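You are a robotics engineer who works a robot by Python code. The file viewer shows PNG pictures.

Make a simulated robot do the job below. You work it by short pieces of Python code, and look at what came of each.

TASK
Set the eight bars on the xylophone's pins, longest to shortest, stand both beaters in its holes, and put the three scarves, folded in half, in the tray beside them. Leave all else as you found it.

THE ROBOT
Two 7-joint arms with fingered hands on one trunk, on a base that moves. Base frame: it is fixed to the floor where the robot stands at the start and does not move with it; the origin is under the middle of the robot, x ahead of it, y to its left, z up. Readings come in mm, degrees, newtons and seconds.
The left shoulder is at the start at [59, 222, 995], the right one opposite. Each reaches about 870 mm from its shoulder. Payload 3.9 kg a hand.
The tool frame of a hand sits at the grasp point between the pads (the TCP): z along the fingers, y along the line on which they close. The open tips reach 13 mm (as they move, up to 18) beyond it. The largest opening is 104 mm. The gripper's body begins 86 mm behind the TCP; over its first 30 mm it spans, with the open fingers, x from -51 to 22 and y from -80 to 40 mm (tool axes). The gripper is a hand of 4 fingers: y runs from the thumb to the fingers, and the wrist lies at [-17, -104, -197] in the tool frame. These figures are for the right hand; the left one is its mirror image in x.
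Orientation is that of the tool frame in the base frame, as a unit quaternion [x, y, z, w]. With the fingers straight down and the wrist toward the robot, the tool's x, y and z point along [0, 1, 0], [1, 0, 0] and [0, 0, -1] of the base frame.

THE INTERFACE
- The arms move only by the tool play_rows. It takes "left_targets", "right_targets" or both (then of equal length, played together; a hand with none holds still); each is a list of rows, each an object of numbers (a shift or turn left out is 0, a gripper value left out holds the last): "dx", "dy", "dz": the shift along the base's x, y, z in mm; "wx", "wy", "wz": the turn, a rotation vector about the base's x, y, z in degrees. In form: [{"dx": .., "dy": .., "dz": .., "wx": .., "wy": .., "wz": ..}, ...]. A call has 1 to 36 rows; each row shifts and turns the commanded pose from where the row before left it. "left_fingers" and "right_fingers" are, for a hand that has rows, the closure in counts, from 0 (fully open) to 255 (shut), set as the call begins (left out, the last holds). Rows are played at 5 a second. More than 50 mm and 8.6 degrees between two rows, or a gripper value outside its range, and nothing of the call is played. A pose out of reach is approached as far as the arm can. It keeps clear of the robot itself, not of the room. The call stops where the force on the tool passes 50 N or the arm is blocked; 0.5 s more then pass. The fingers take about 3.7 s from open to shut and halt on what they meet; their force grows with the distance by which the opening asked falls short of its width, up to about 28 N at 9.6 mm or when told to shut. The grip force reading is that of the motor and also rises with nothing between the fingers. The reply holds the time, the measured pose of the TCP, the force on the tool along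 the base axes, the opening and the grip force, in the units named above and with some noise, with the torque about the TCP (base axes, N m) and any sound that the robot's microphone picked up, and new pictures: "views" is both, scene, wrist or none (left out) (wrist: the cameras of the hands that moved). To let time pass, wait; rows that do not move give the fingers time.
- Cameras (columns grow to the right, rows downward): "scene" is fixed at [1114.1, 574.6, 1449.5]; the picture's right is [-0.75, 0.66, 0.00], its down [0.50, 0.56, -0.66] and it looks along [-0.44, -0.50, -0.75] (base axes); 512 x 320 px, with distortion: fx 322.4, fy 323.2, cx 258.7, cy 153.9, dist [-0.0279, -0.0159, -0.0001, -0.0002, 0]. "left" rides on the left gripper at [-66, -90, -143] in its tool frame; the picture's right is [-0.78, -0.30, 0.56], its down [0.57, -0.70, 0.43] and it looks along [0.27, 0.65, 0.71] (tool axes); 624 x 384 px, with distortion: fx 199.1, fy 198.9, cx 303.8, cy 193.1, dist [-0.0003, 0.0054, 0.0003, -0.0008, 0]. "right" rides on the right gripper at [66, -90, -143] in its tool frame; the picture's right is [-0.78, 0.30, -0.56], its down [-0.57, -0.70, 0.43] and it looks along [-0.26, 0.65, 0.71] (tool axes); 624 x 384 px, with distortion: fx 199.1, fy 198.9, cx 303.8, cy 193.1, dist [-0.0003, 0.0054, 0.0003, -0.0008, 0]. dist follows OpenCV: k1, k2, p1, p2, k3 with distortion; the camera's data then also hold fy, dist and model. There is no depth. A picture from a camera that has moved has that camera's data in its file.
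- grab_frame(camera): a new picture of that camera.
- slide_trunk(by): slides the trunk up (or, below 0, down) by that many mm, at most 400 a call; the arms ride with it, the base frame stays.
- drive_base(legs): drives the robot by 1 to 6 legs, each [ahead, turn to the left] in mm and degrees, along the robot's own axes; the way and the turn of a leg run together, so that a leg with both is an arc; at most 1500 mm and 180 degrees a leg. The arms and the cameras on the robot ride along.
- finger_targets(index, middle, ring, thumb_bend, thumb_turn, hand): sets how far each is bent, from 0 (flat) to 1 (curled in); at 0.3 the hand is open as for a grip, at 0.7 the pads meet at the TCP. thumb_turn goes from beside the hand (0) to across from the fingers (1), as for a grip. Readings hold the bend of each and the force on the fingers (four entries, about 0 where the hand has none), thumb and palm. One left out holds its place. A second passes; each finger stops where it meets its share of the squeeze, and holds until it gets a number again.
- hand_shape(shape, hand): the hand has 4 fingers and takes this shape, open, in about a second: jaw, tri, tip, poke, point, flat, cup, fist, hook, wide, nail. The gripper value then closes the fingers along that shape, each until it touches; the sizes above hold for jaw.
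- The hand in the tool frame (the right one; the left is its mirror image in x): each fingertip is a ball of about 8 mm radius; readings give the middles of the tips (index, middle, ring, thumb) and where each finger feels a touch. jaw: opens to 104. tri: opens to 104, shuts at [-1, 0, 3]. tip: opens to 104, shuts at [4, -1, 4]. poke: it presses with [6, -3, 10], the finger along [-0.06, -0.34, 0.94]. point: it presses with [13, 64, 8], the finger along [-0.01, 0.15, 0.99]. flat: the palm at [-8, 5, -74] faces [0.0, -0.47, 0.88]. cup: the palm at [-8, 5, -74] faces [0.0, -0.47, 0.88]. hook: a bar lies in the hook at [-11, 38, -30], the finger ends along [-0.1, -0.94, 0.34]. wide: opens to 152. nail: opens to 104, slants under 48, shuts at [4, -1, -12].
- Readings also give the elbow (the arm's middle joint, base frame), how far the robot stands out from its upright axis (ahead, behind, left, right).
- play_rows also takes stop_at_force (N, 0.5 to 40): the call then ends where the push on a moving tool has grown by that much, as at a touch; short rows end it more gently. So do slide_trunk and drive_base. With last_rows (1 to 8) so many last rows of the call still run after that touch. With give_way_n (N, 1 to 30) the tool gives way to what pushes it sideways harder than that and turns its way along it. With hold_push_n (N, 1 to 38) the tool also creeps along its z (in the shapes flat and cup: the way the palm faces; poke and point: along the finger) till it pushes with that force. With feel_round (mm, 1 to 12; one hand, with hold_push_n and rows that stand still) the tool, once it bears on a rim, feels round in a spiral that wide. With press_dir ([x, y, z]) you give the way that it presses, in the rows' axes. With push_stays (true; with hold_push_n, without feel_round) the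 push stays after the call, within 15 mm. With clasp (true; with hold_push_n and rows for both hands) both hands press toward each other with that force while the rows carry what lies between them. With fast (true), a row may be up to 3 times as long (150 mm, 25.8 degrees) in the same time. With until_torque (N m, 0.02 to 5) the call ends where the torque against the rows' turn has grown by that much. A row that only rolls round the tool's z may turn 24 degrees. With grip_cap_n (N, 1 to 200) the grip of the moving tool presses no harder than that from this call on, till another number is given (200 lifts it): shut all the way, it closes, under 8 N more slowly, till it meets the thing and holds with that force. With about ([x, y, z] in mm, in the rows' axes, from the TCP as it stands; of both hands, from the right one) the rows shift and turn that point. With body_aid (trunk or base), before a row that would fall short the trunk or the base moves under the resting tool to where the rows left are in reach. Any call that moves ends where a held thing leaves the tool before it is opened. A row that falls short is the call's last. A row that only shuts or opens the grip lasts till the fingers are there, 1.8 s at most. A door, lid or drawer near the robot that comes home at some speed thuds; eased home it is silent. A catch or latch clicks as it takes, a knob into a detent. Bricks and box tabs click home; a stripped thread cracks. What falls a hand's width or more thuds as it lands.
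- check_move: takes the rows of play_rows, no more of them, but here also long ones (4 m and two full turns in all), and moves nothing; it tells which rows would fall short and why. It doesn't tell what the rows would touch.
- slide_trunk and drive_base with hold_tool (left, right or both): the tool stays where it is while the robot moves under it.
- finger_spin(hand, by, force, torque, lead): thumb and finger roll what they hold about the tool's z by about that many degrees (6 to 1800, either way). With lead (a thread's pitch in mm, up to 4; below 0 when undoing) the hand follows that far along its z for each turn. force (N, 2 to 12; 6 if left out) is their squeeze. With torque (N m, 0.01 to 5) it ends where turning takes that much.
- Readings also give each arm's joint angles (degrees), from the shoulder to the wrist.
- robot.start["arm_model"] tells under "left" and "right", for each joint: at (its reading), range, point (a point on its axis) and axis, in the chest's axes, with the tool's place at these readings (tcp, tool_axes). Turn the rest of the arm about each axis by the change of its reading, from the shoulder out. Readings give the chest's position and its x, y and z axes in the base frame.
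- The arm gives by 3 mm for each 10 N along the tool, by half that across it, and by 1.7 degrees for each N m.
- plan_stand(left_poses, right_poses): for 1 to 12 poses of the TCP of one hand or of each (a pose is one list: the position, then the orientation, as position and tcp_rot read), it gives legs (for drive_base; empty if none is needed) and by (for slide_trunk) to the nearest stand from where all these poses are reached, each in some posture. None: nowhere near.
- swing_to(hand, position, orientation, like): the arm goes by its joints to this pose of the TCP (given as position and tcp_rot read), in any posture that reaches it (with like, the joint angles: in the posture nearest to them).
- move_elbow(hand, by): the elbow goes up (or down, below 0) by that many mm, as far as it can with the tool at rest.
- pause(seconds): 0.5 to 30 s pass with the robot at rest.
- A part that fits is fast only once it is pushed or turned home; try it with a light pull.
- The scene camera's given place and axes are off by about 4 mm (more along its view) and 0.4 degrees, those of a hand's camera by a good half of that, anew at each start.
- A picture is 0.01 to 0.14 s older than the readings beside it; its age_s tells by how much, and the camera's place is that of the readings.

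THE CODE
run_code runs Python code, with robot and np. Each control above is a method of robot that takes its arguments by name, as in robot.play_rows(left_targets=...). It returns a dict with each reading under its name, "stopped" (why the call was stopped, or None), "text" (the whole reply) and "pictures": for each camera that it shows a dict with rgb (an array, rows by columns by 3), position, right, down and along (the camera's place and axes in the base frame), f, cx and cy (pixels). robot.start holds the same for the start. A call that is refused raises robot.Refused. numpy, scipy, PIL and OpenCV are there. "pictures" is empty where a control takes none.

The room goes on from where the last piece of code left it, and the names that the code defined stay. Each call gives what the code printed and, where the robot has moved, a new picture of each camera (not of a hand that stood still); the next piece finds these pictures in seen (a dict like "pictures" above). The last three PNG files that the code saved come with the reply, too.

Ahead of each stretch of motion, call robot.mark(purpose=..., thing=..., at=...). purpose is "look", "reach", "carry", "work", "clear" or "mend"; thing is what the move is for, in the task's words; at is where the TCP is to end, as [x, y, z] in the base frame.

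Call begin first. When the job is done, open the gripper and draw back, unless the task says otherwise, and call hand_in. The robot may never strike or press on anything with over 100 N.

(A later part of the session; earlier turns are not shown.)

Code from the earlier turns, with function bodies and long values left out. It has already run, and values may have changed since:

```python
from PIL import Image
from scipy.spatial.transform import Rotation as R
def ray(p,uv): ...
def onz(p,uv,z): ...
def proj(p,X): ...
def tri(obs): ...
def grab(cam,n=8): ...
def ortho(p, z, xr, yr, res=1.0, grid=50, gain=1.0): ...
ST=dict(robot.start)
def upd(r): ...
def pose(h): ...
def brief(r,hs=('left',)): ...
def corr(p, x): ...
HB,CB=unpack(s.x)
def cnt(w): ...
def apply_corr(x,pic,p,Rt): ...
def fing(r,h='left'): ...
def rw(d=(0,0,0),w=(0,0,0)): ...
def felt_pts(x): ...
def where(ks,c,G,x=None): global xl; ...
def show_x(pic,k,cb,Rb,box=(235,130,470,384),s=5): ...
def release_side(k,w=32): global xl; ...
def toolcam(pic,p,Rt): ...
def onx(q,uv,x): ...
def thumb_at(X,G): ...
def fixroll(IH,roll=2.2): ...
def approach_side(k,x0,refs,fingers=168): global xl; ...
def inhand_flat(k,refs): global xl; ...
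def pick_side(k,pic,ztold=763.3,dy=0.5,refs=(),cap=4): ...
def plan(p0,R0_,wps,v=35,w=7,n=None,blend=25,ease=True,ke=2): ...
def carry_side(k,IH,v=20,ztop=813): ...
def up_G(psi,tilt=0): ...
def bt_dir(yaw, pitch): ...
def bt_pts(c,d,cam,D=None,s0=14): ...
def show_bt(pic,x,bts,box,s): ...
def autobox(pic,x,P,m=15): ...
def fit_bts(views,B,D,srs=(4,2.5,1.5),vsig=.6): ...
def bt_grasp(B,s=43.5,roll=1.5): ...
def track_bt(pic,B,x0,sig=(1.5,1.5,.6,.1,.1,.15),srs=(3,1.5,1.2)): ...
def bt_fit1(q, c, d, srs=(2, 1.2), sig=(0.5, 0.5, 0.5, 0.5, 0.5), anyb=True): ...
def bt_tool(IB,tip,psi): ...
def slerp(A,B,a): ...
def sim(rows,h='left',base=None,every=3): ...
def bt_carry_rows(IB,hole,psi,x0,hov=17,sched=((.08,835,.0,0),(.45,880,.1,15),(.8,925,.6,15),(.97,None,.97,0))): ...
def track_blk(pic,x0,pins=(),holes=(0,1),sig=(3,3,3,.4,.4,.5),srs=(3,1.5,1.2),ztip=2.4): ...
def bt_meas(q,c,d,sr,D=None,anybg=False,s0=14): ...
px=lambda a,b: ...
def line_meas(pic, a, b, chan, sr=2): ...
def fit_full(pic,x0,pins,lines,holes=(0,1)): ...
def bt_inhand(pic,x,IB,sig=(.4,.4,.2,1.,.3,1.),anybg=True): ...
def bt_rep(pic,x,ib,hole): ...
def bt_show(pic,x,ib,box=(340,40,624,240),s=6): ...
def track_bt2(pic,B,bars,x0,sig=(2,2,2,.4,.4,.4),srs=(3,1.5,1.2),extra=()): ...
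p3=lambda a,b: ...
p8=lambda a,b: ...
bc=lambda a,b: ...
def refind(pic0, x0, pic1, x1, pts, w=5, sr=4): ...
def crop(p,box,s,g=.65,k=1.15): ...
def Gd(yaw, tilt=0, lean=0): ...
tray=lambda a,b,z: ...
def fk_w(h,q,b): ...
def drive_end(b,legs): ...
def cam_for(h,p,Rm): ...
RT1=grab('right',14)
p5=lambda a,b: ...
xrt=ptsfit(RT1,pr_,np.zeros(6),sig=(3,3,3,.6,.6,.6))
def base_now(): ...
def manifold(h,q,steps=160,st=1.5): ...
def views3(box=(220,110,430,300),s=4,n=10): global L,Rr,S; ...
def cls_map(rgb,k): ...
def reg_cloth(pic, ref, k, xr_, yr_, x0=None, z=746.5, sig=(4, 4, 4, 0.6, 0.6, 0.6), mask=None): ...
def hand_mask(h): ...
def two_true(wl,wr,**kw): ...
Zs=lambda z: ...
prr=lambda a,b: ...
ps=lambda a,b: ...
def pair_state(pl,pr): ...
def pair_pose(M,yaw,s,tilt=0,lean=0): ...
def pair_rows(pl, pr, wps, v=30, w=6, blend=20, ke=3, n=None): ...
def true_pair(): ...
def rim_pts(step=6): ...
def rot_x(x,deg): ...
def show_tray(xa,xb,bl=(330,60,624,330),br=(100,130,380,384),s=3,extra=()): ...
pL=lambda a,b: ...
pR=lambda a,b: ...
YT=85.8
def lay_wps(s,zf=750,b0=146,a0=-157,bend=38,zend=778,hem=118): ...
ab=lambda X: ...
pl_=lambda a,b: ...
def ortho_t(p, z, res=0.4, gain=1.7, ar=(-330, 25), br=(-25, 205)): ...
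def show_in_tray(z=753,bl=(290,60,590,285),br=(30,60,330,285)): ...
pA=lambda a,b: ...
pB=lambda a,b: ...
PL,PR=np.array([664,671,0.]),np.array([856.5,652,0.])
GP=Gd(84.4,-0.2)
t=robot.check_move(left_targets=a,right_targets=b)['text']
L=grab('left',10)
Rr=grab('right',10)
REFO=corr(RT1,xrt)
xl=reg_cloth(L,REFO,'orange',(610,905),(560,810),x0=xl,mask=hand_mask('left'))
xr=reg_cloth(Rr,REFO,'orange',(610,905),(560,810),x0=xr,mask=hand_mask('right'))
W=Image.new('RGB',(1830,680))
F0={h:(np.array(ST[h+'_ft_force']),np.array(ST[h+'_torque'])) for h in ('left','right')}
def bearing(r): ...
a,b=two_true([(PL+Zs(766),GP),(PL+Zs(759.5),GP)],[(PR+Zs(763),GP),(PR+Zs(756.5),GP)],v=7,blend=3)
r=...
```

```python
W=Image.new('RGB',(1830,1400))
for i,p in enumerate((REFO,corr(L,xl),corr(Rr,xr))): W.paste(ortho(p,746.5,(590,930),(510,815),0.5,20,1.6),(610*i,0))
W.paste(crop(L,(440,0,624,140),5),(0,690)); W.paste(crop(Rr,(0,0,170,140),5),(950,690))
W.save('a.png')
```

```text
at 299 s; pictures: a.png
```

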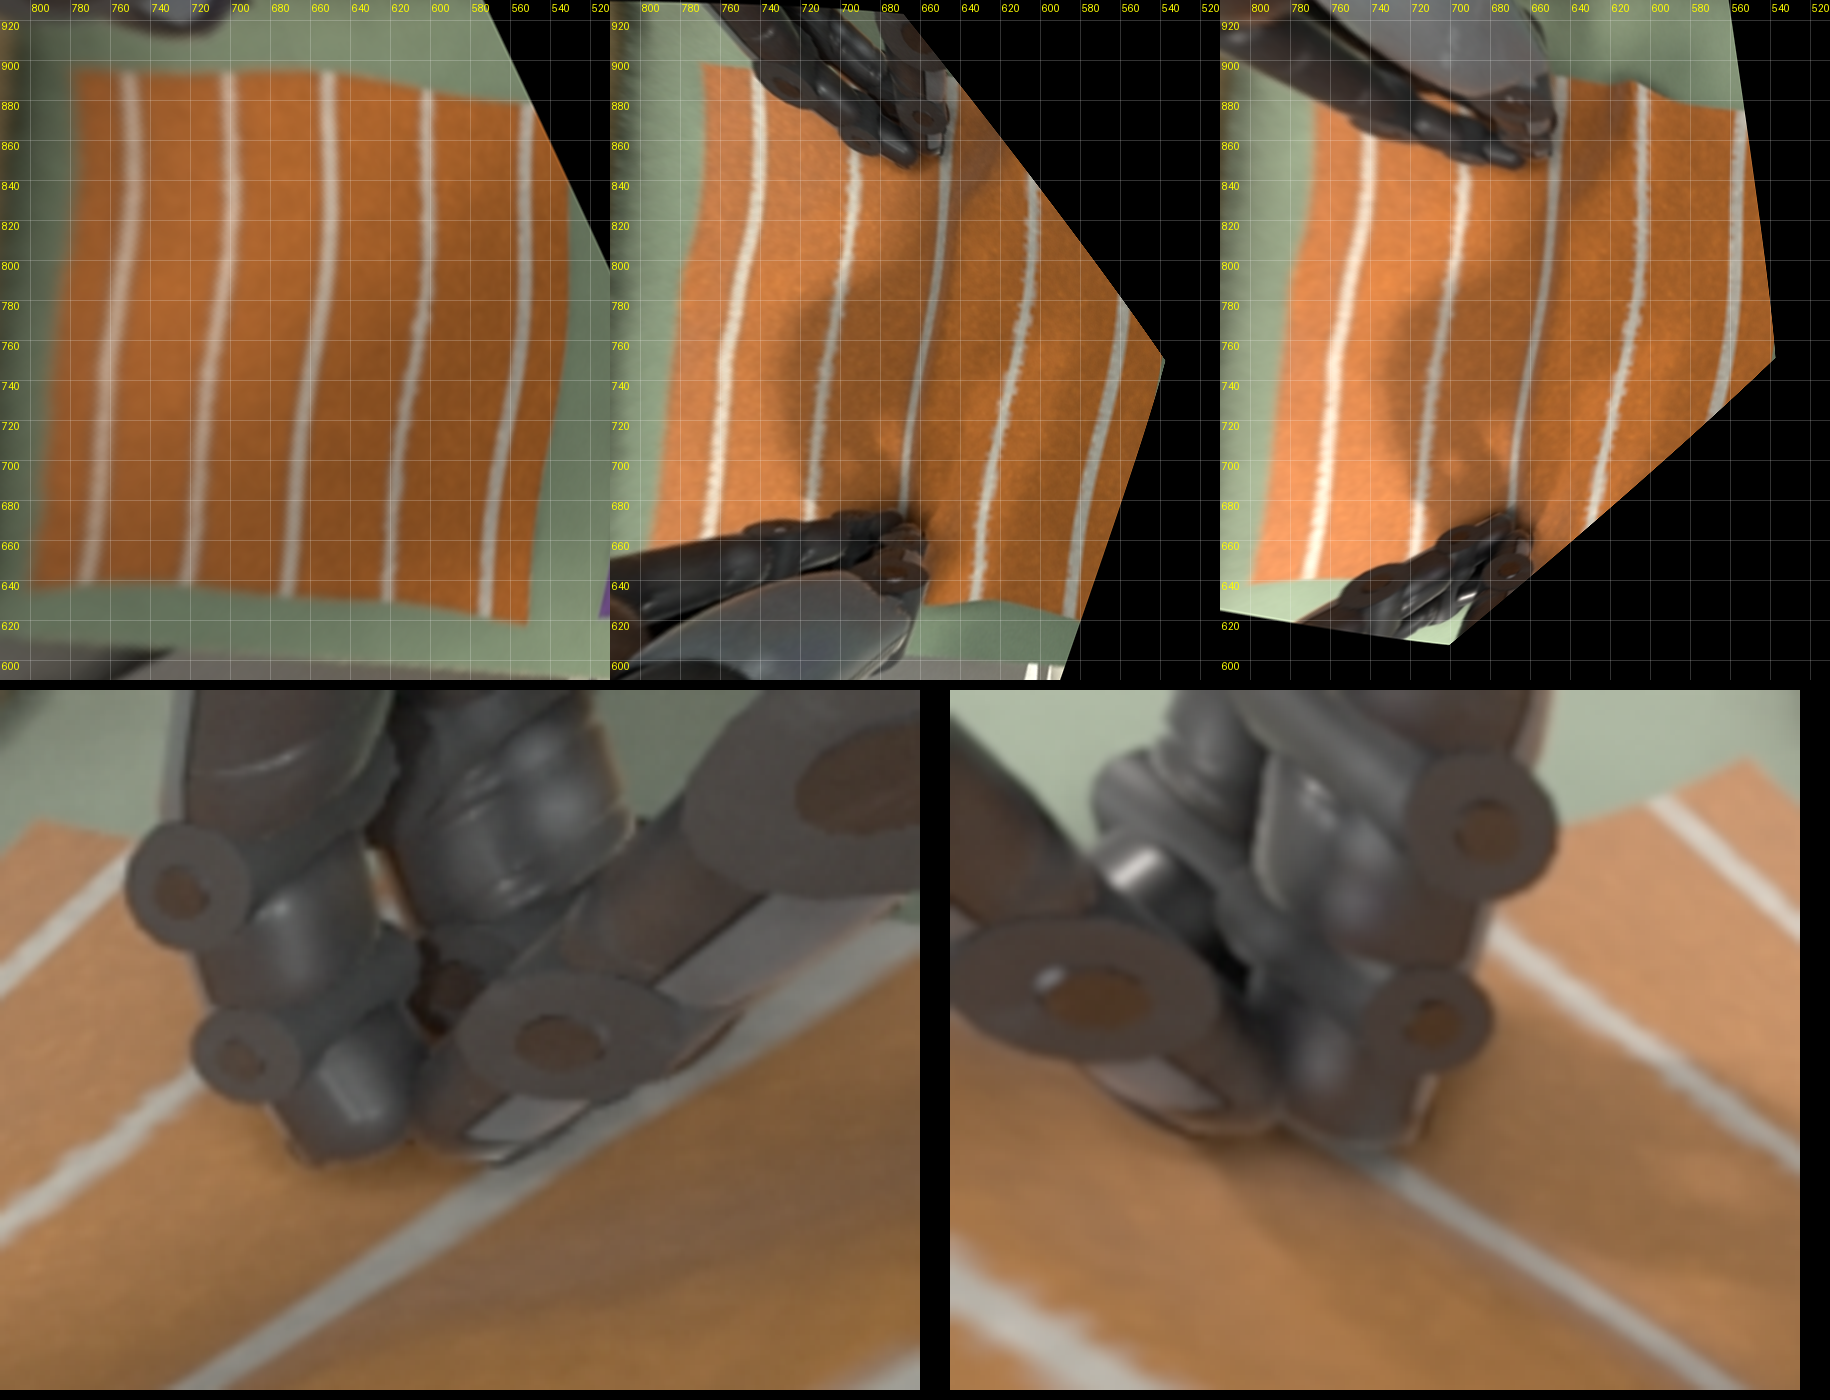

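```python
robot.mark(purpose='mend',thing='orange scarf',at=[664.,674.,757.])
axo=GP[:,0]
rows=[rw((0,0,4)),rw((0,0,3)),rw((0,0,1),-.25*axo),rw((0,0,0),-.25*axo),rw((0,0,0))]
r=upd(robot.play_rows(left_targets=rows,right_targets=rows,left_fingers=cnt(66),right_fingers=cnt(66))); brief(r,('left','right')); fing(r); fing(r,'right')
L=grab('left',10); Rr=grab('right',10); S=grab('scene',10)
for p in true_pair(): print(p[0],np.degrees(R.from_matrix(Gd(84.4).T@p[1]).as_rotvec()))
W=Image.new('RGB',(1830,680))
for i,p in enumerate((corr(S,CB['S0']),corr(L,xl),corr(Rr,xr))): W.paste(ortho(p,746.5,(590,930),(510,815),0.5,20,1.6),(610*i,0))
W.save('a.png')
```

```text
t 300.8 stopped None
 left p [663.3 678.2 759.6] F [0.1 0.3 0.5] T [-0.08  0.   -0.01] w 67.9 g 0.1 q [ 31.   8. -84.  91.  -6. -94. 104.] elb [292. 621. 975.]
 right p [853.6 654.  759.8] F [-0.4  0.  -0.2] T [ 0.02 -0.04 -0.03] w 63.9 g 0.0 q [  9.  81. -61. 115.   2. -26.  75.] elb [ 940.  273. 1154.]
 ff [0.0, 0.0, 0.1, 0.1, 0.0, 0.1] tips [[-10.1, 39.9, 4.2], [10.9, 39.7, 4.0], [30.5, -6.7, -54.1], [0.0, -42.0, 3.2]] touch None
 ff [0.0, 0.0, 0.1, 0.0, 0.0, 0.1] tips [[10.2, 40.5, 4.4], [-10.8, 41.5, 4.9], [-30.5, -7.1, -53.6], [0.2, -41.8, 3.4]] touch None
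[663.95 672.11 765.25] [-0.69  0.16 -0.14]
[855.98 651.17 761.39] [-0.08  0.23 -0.23]
at 301 s; pictures: scene, right, left, a.png
```

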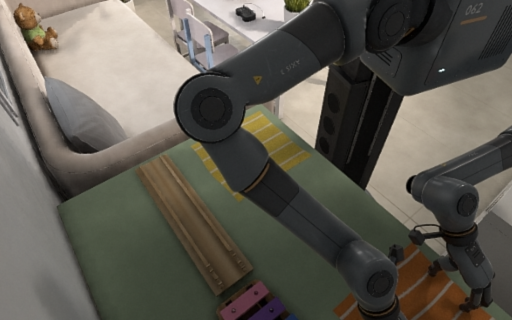

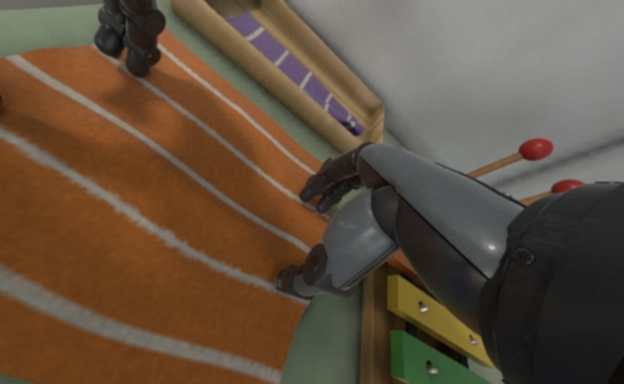

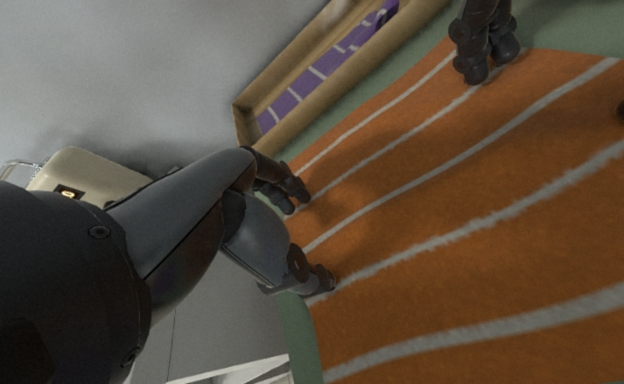

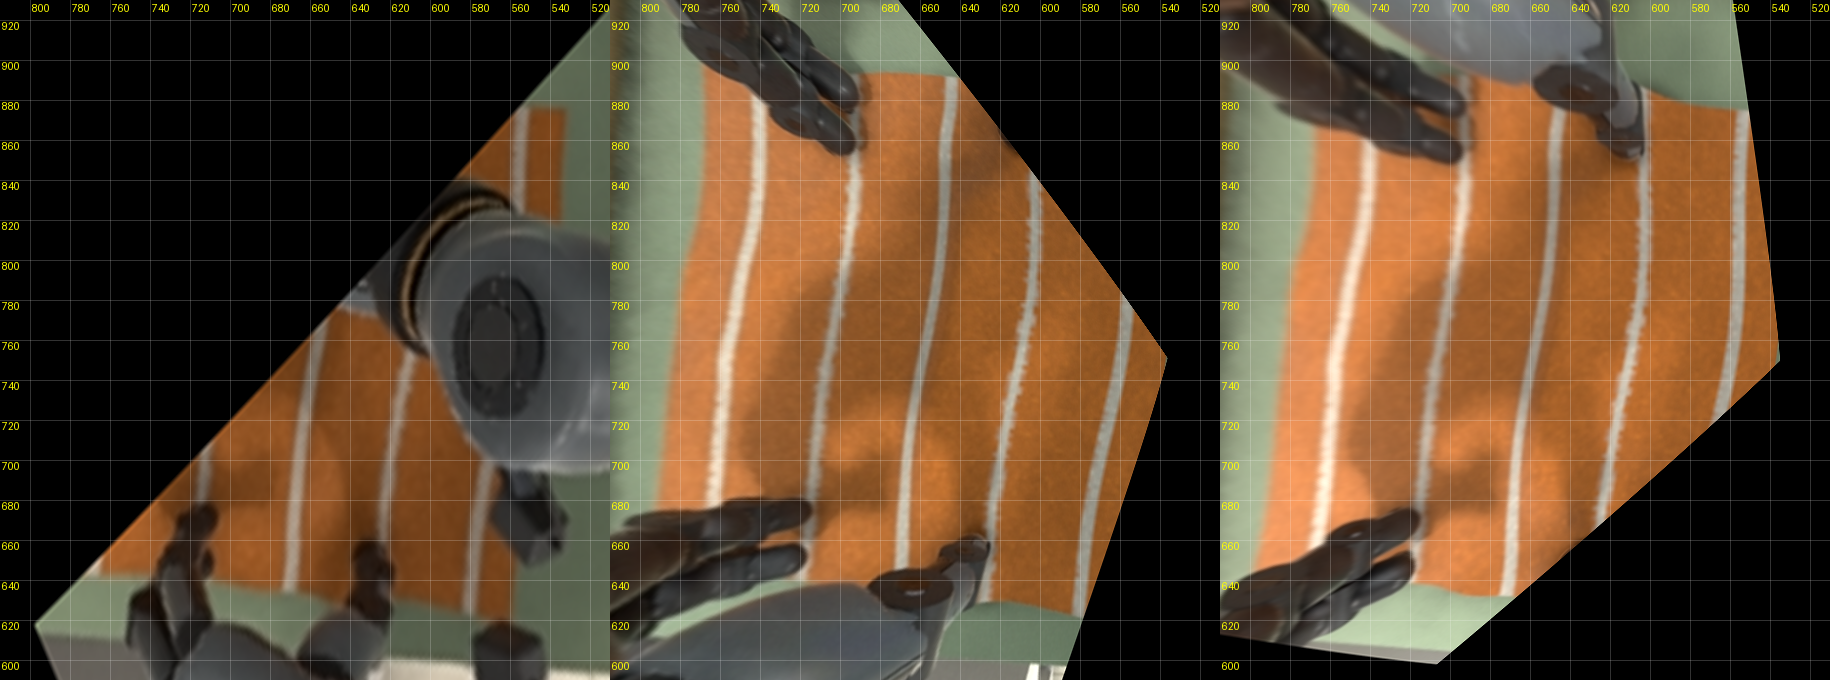

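```python
F0={h:(np.array(ST[h+'_ft_force']),np.array(ST[h+'_torque'])) for h in ('left','right')}
a=[rw((0,-.5,-3.5),.35*axo),rw((0,0,-2))]+[rw()]*4; b=[rw((.3,-1.7,-3.5),-.15*axo),rw((0,0,-2))]+[rw()]*4
r=upd(robot.play_rows(left_targets=a,right_targets=b,hold_push_n=6)); brief(r,('left','right')); bearing(r); print([p[0] for p in true_pair()])
```

```text
t 302.5 stopped None
 left p [663.3 677.5 752.7] F [-0.4  2.   4.4] T [-0.02 -0.01 -0.04] w 59.0 g 0.8 q [ 31.   8. -84.  90.  -6. -92. 104.] elb [292. 619. 974.]
 right p [854.1 653.7 752.8] F [ 0.4 -0.6  7.5] T [ 0.03 -0.08 -0.01] w 66.0 g 4.7 q [  8.  79. -60. 113.   1. -26.  75.] elb [ 938.  272. 1147.]
left push 3.9 bears at tool y 15
right push 7.7 bears at tool y 2
[array([663.88, 671.38, 758.36]), array([856.51, 650.87, 754.39])]
at 303 s; pictures: scene, right, left
```

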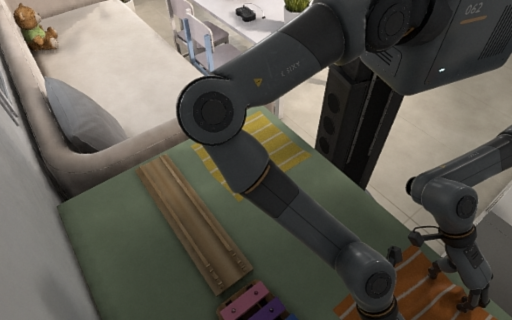

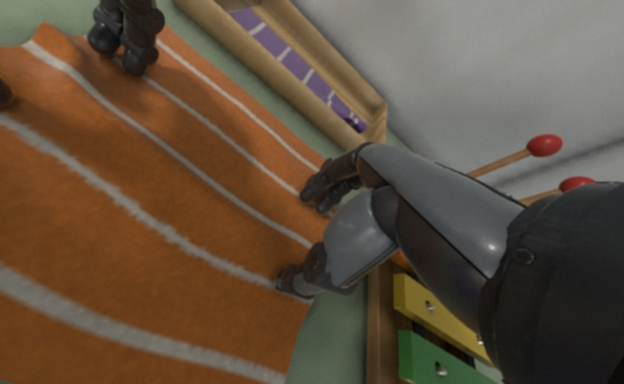

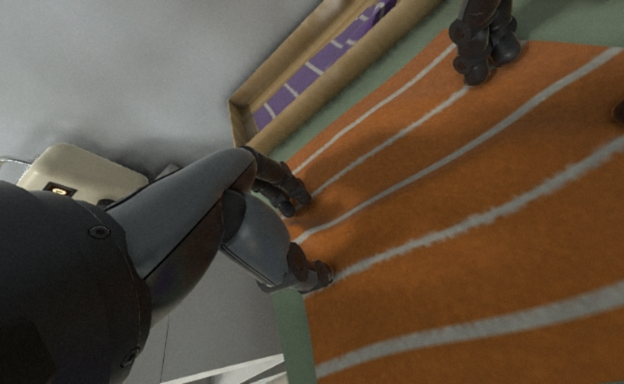

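```python
a=[rw((0,0,0),.05*axo)]*13
r=upd(robot.play_rows(left_targets=a,right_targets=a,left_fingers=255,right_fingers=255,hold_push_n=6,grip_cap_n=12)); brief(r,('left','right')); fing(r); fing(r,'right'); bearing(r)
def look_pinch(xr_=(590,930),yr_=(510,815)):
    global L,Rr,S
    L=grab('left',10); Rr=grab('right',10); S=grab('scene',10)
    W=Image.new('RGB',(1830,1400))
    for i,p in enumerate((corr(S,CB['S0']),corr(L,xl),corr(Rr,xr))): W.paste(ortho(p,746.5,xr_,yr_,0.5,20,1.6),(610*i,0))
    W.paste(crop(L,(440,0,624,140),5),(0,690)); W.paste(crop(Rr,(0,0,170,140),5),(950,690)); W.save('a.png')
look_pinch()
```

```text
t 305.8 stopped None
 left p [663.6 678.  751.7] F [1.5 2.4 6.2] T [-0.04 -0.03  0.01] w 8.9 g 11.9 q [ 31.   8. -84.  90.  -6. -92. 104.] elb [291. 619. 974.]
 right p [852.8 654.7 751.9] F [-0.9  2.3  6.5] T [ 0.03 -0.03 -0.03] w 9.0 g 12.1 q [  8.  79. -61. 113.   2. -26.  74.] elb [ 938.  273. 1146.]
 ff [0.0, 0.1, 0.0, 0.1, 0.0, 0.0] tips [[-8.4, 11.3, 2.9], [11.7, 8.2, 3.3], [29.4, -5.3, -64.2], [-0.6, -5.4, -0.5]] touch None
 ff [0.0, 0.0, 0.1, 0.1, 0.0, 0.1] tips [[7.3, 9.0, 2.8], [-10.9, 8.2, 2.1], [-31.1, -6.0, -63.4], [1.2, -6.4, -0.2]] touch None
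left push 5.7 bears at tool y 8
right push 6.7 bears at tool y 1
at 306 s; pictures: scene, right, left, a.png
```

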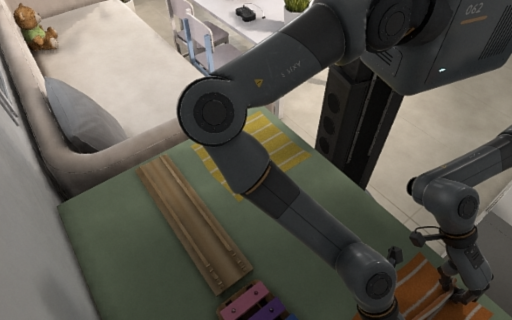

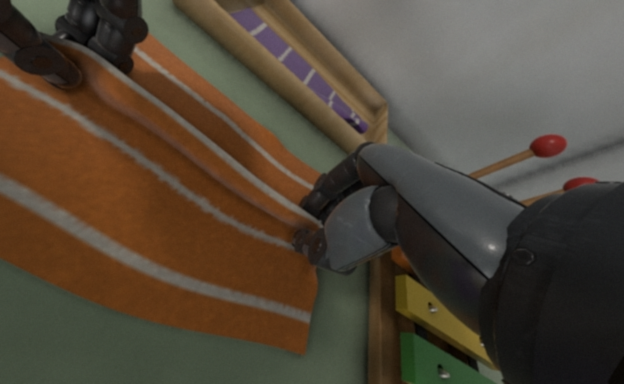

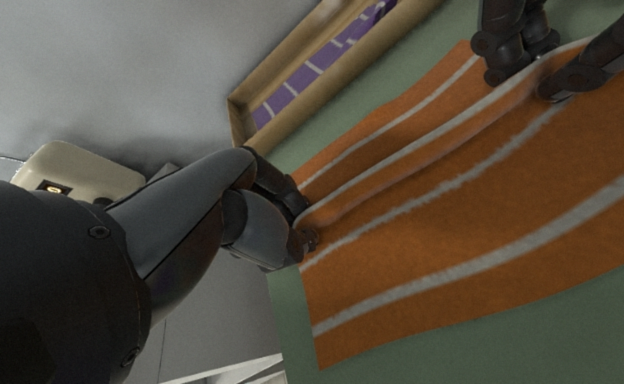

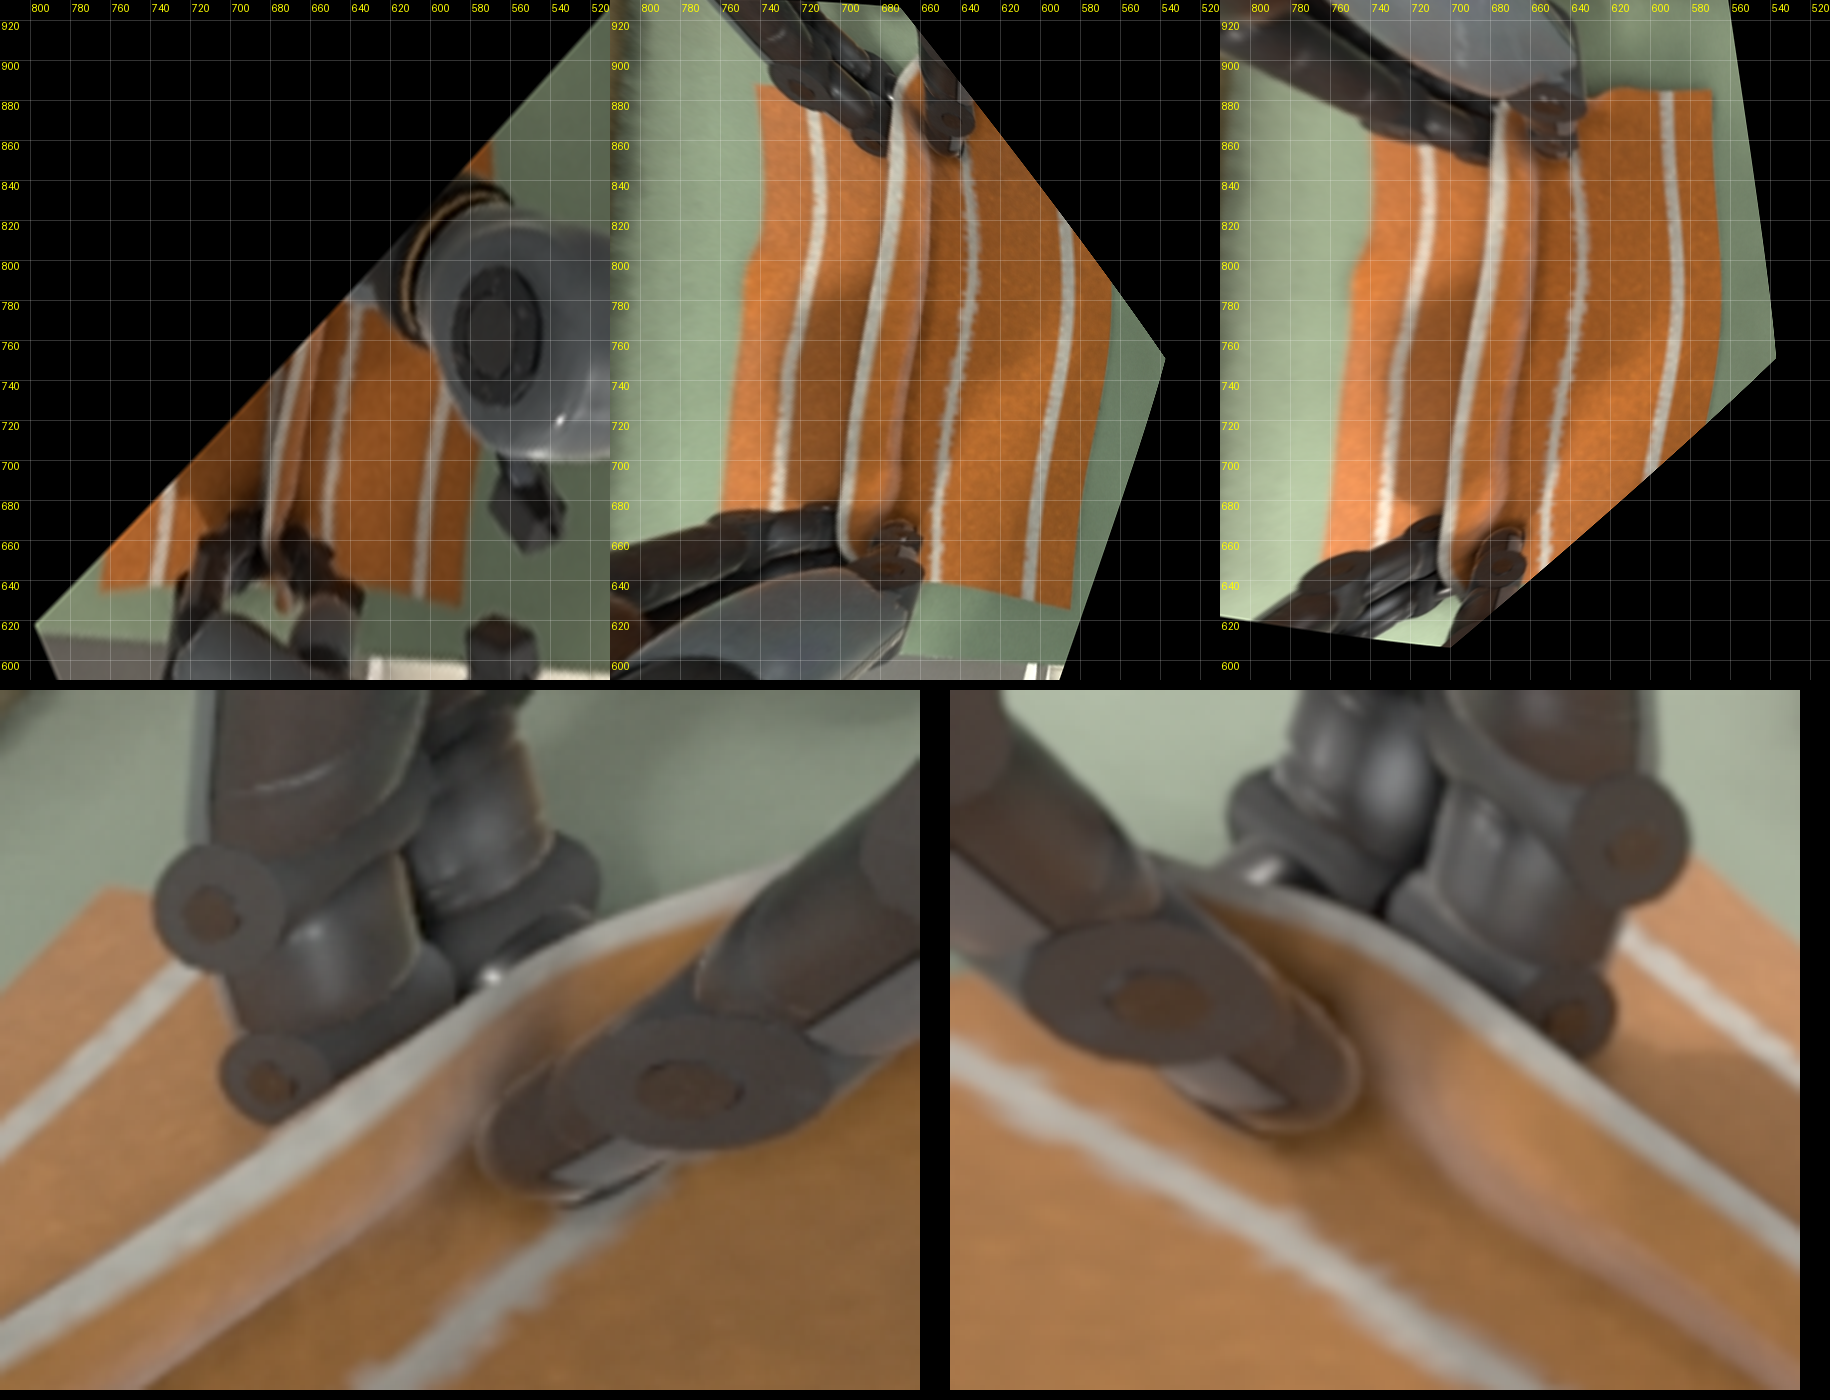

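```python
pl,pr=true_pair(); M,yaw,s=pair_state(pl,pr); print(M,yaw,s)
robot.mark(purpose='carry',thing='orange scarf',at=[float(v) for v in tray(-252,50,782)])
dz=[2,4,7,10]
up=[rw((0,0,d)) for d in dz]; sh=lambda p: (p[0]+Zs(sum(dz)),p[1])
a,b=pair_rows(sh(pl),sh(pr),[(M+[0,0,118],yaw,s-.5,2,0),(M+[8,60,152],yaw+.5,s-1,8,2),(tray(-157,120,908),YT,s-1,16,5),(tray(-156,146,893),YT,s-1,18,6)],v=20,w=5,ke=1)
a=up+a; b=up+b
t=robot.check_move(left_targets=a,right_targets=b)['text']; print(len(a),t[:100]); assert t.startswith('every')
a[-1]={k:v/2 for k,v in a[-1].items()}; b[-1]={k:v/2 for k,v in b[-1].items()}; a.append(a[-1]); b.append(b[-1])
r=upd(robot.play_rows(left_targets=a,right_targets=b)); brief(r,('left','right')); print([ab(p[0]) for p in true_pair()])
views3((250,40,512,320),2)
```

```text
[759.7  661.88 755.42] 84.0145782384675 96.00803388552646
26 every row is in reach
left fingertips at the last pose, as now bent (base frame): [[706.0, 993.0, 88
t 311.8 stopped None
 left p [697.9 982.8 885.2] F [0.6 0.3 0.9] T [-0.14  0.01 -0.01] w 8.6 g 12.1 q [ 54.  13. -67.  67.  -2. -68.  94.] elb [ 324.  709. 1062.]
 right p [886.4 964.2 888.2] F [-1.4 -0.1 -0.6] T [ 0.09 -0.08 -0.1 ] w 4.5 g 11.8 q [ 46.  51. -62.  79.  22. -30.  52.] elb [ 900.  464. 1111.]
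[array([-248.7,  146.2,  888.8]), array([-60.1, 144.3, 889.7])]
at 312 s; pictures: scene, right, left, a.png
```

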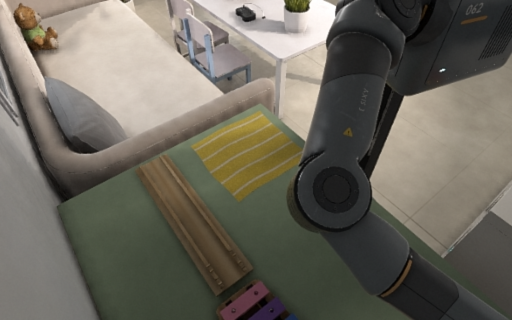

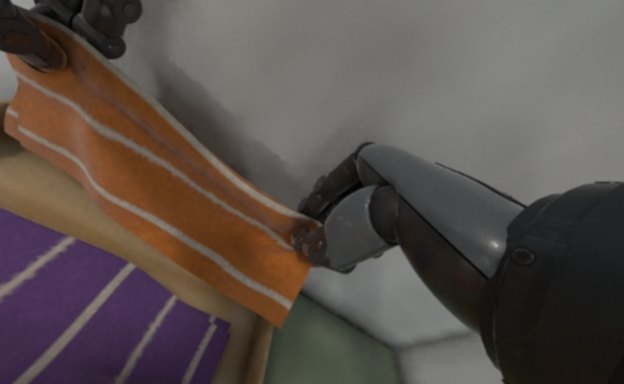

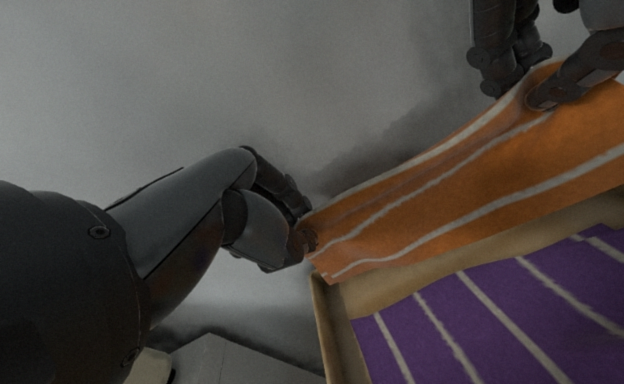

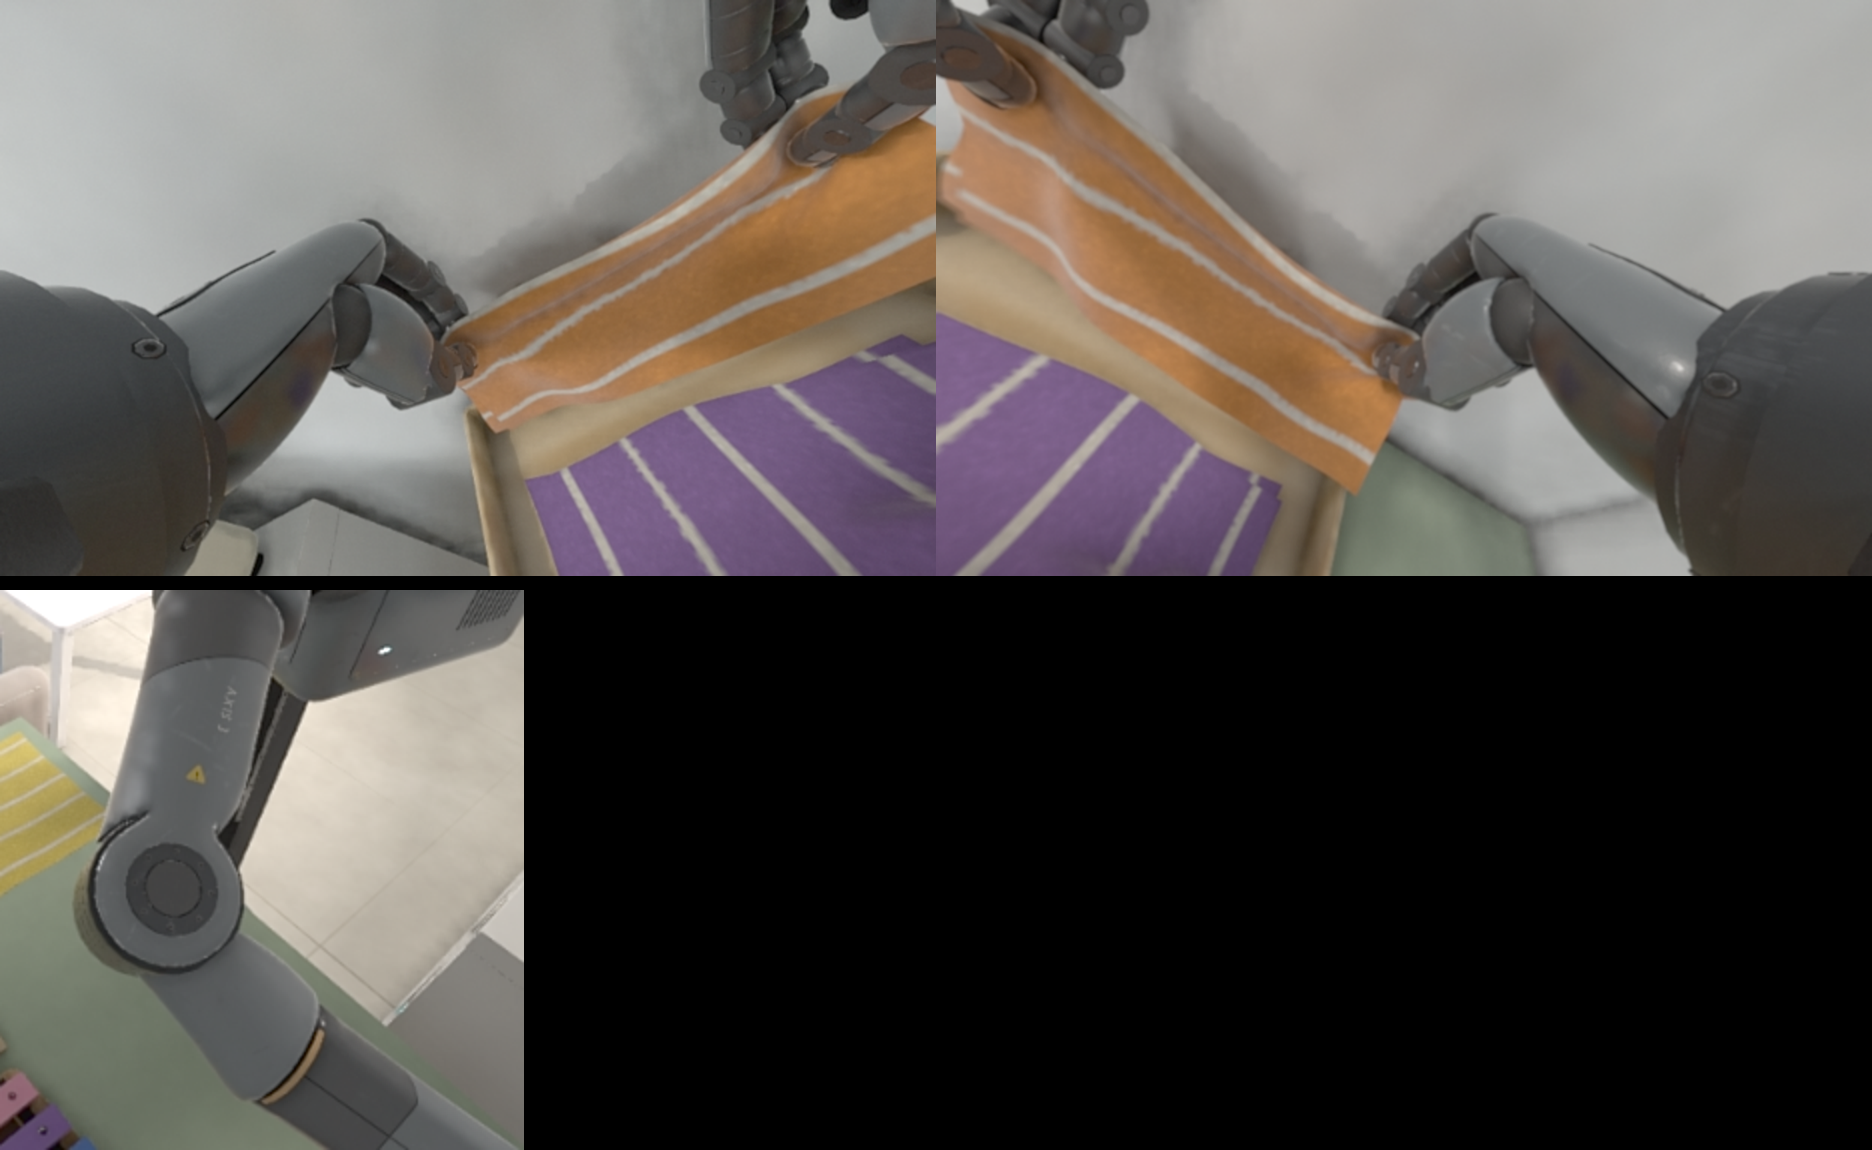

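```python
XLT=np.array([2.21,-5.54,4.85,-0.44,0.69,-0.09]); XRT=np.array([4.56,4.09,5.07,-0.94,0.03,-0.24]); xl,xr=XLT.copy(),XRT.copy()
qL,qR=corr(L,xl),corr(Rr,xr); print([ab(p[0]) for p in true_pair()])
def hem_curve(p,k,cols):
    m=cls_map(p['rgb'],k); out=[]
    for c in cols:
        rgb=p['rgb'][:,c]; isc=(m[:,c]>0.30) if k=='orange' else (m[:,c]>0.2); w=np.nonzero(isc)[0]
        if len(w): out.append((c,w.max()+.5))
    return np.array(out,float)
hl=hem_curve(L,'orange',range(345,622,2)); hr=hem_curve(Rr,'orange',range(22,278,1))
for uv in hl[::10]:
    d=ray(qL,uv); o=np.array(qL['position']); ts=np.arange(150,400,.5); X=o+ts[:,None]*d; pr_=proj(qR,X)
    e=np.abs(pr_[:,1]-np.interp(pr_[:,0],hr[:,0],hr[:,1],left=-999,right=-999)); i=e.argmin(); print(uv,ab(X[i]),round(e[i],1))
print(tri([(qL,pl_(497,432)),(qR,prr(960,219))]),ab(tri([(qL,pl_(497,432)),(qR,prr(960,219))])[0]))
show_tray(xl,xr,(290,120,624,384),(0,80,310,384),3,extra=[tray(-149,123,754),tray(-199,121,754),tray(-33,112,754)])
```

```text
[array([-250.5,  145.2,  889.5]), array([-57.8, 149.3, 891.3])]
[345.  265.5] [-244.9  147.5  818.8] 6.7
[365.  249.5] [-217.4  150.3  822.7] 0.3
[385.  254.5] [-202.8  143.7  809. ] 0.1
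[405.  246.5] [-184.1  119.7  842.2] 0.5
[425.  259.5] [-170.1  139.8  773.8] 0.0
[445.  252.5] [-146.7  144.5  760.1] 0.0
[465.  245.5] [-126.9  140.7  762.4] 0.0
[485.  238.5] [-106.6  139.9  759.2] 0.0
[505.  230.5] [-89.6 136.1 764.2] 0.0
[525.  222.5] [-78.2 128.8 776.4] 0.0
[545.  214.5] [-62.1 127.9 776.1] 0.0
[565.  206.5] [-39.  132.9 764.2] 0.0
[585.  198.5] [-25.6 130.9 766.6] 0.0
[605.  190.5] [-11.2 130.4 766.4] 0.0
(array([ 654.68, 1017.02,  738.18]), [0.88, 1.53]) [-297.7  182.4  738.2]
at 312 s; pictures: a.png
```

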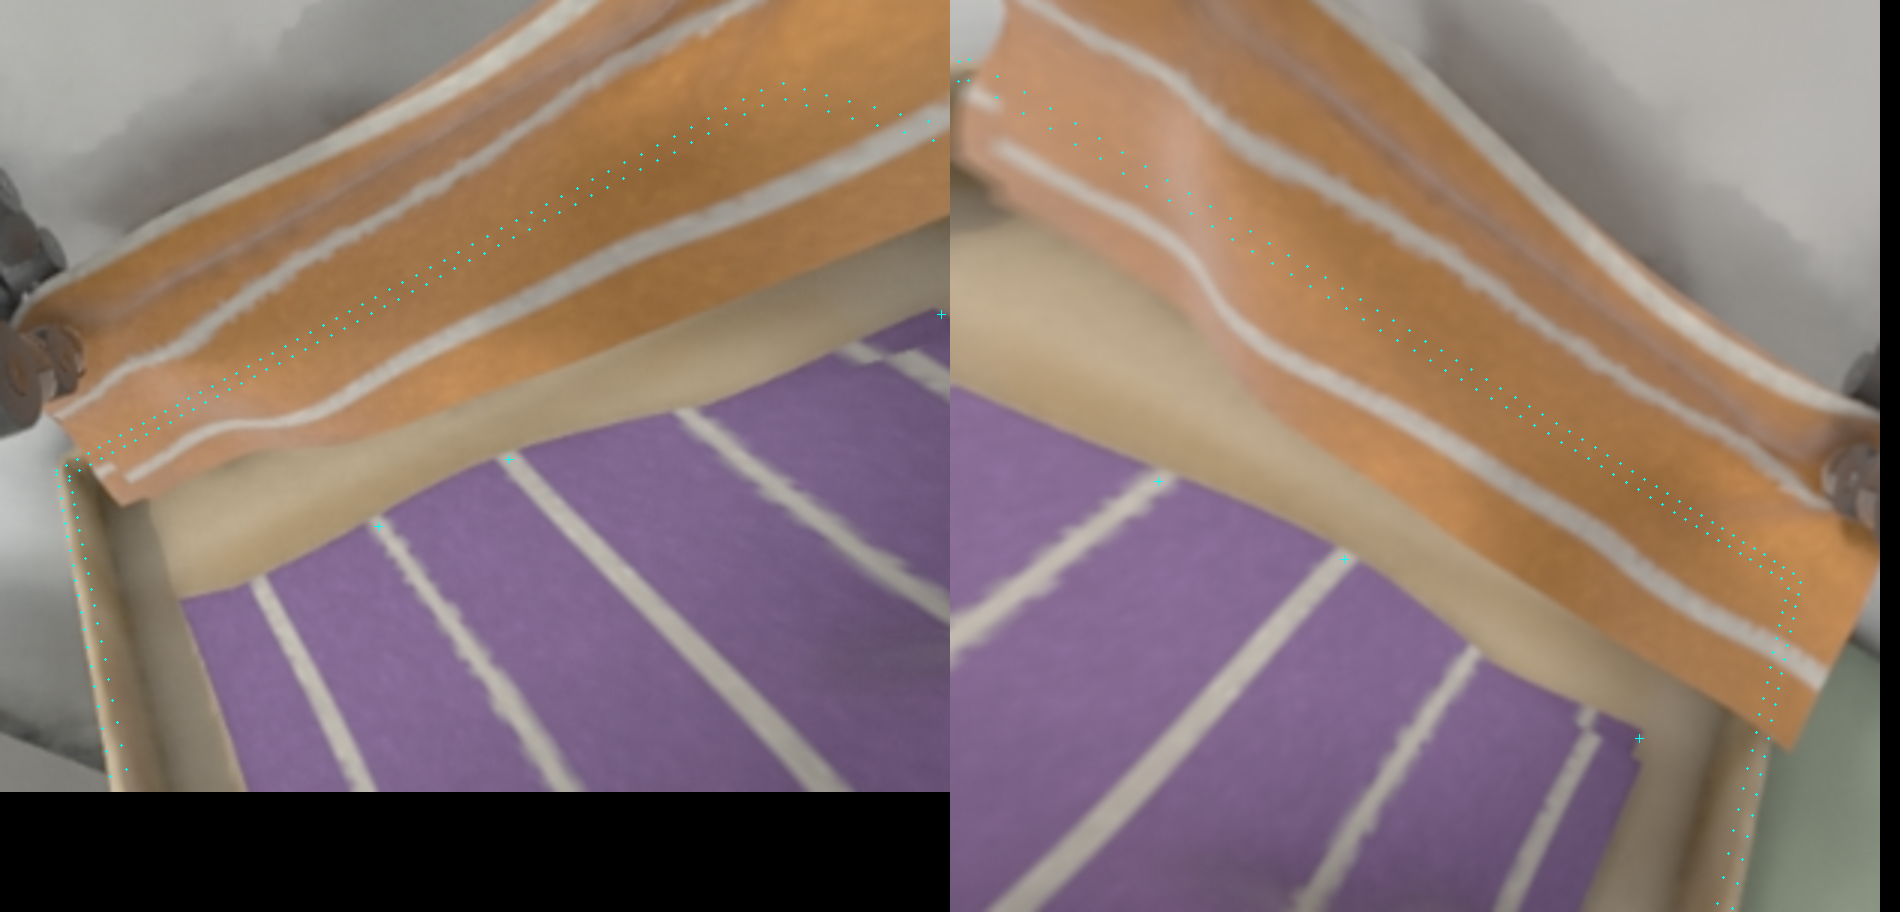

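```python
for z in (780,790):
    print(z,'L',[ab(onz(qL,np.array([290+a/3,120+b/3]),z))[:2].tolist() for a,b in ((122,506),(255,455),(360,443),(550,368),(750,292),(940,218))])
    print(z,'R',[ab(onz(qR,np.array([(a-950)/3,80+b/3]),z))[:2].tolist() for a,b in ((1002,207),(1185,315),(1265,412),(1450,530),(1620,640),(1788,750))])
# stripe ends at the left edge, seen by both
for a_,b_ in (((127,480),(998,147)),((95,467),(965,92)),((230,425),(1170,240)),((300,420),(1240,335))):
    X,e=tri([(qL,np.array([290+a_[0]/3,120+a_[1]/3])),(qR,np.array([(b_[0]-950)/3,80+b_[1]/3]))]); print(ab(X),e)
```

```text
780 L [[-282.8, 155.9], [-223.7, 149.4], [-188.4, 135.7], [-124.5, 130.5], [-68.9, 125.5], [-24.2, 122.7]]
780 R [[-268.4, 153.7], [-224.3, 151.6], [-190.7, 137.8], [-130.4, 132.4], [-63.4, 126.4], [16.6, 118.9]]
790 L [[-279.0, 149.6], [-222.5, 143.4], [-188.7, 130.3], [-127.7, 125.3], [-74.6, 120.6], [-31.9, 117.9]]
790 R [[-262.4, 147.7], [-220.4, 145.7], [-188.3, 132.5], [-130.8, 127.4], [-66.9, 121.6], [9.4, 114.5]]
[-270.9  154.   799.1] [1.12, 2.08]
[-277.4  155.4  811.4] [0.04, 0.07]
[-220.9  135.2  828.3] [1.86, 2.87]
[-201.3  134.8  811.6] [0.57, 0.78]
at 312 s; pictures: none, as the robot has not moved
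```

```python
views3()
print([ab(p[0]) for p in true_pair()], pair_state(*true_pair()))
import shutil; shutil.copy('a.png','b.png')
show_in_tray(z=787,bl=(300,110,600,335),br=(30,110,330,335))
```

```text
[array([-250.5,  145.2,  889.5]), array([-57.8, 149.3, 891.3])] (array([795.17, 971.34, 890.4 ]), np.float64(86.96085215494648), np.float64(96.36867877681111))
at 313 s; pictures: b.png, a.png
```

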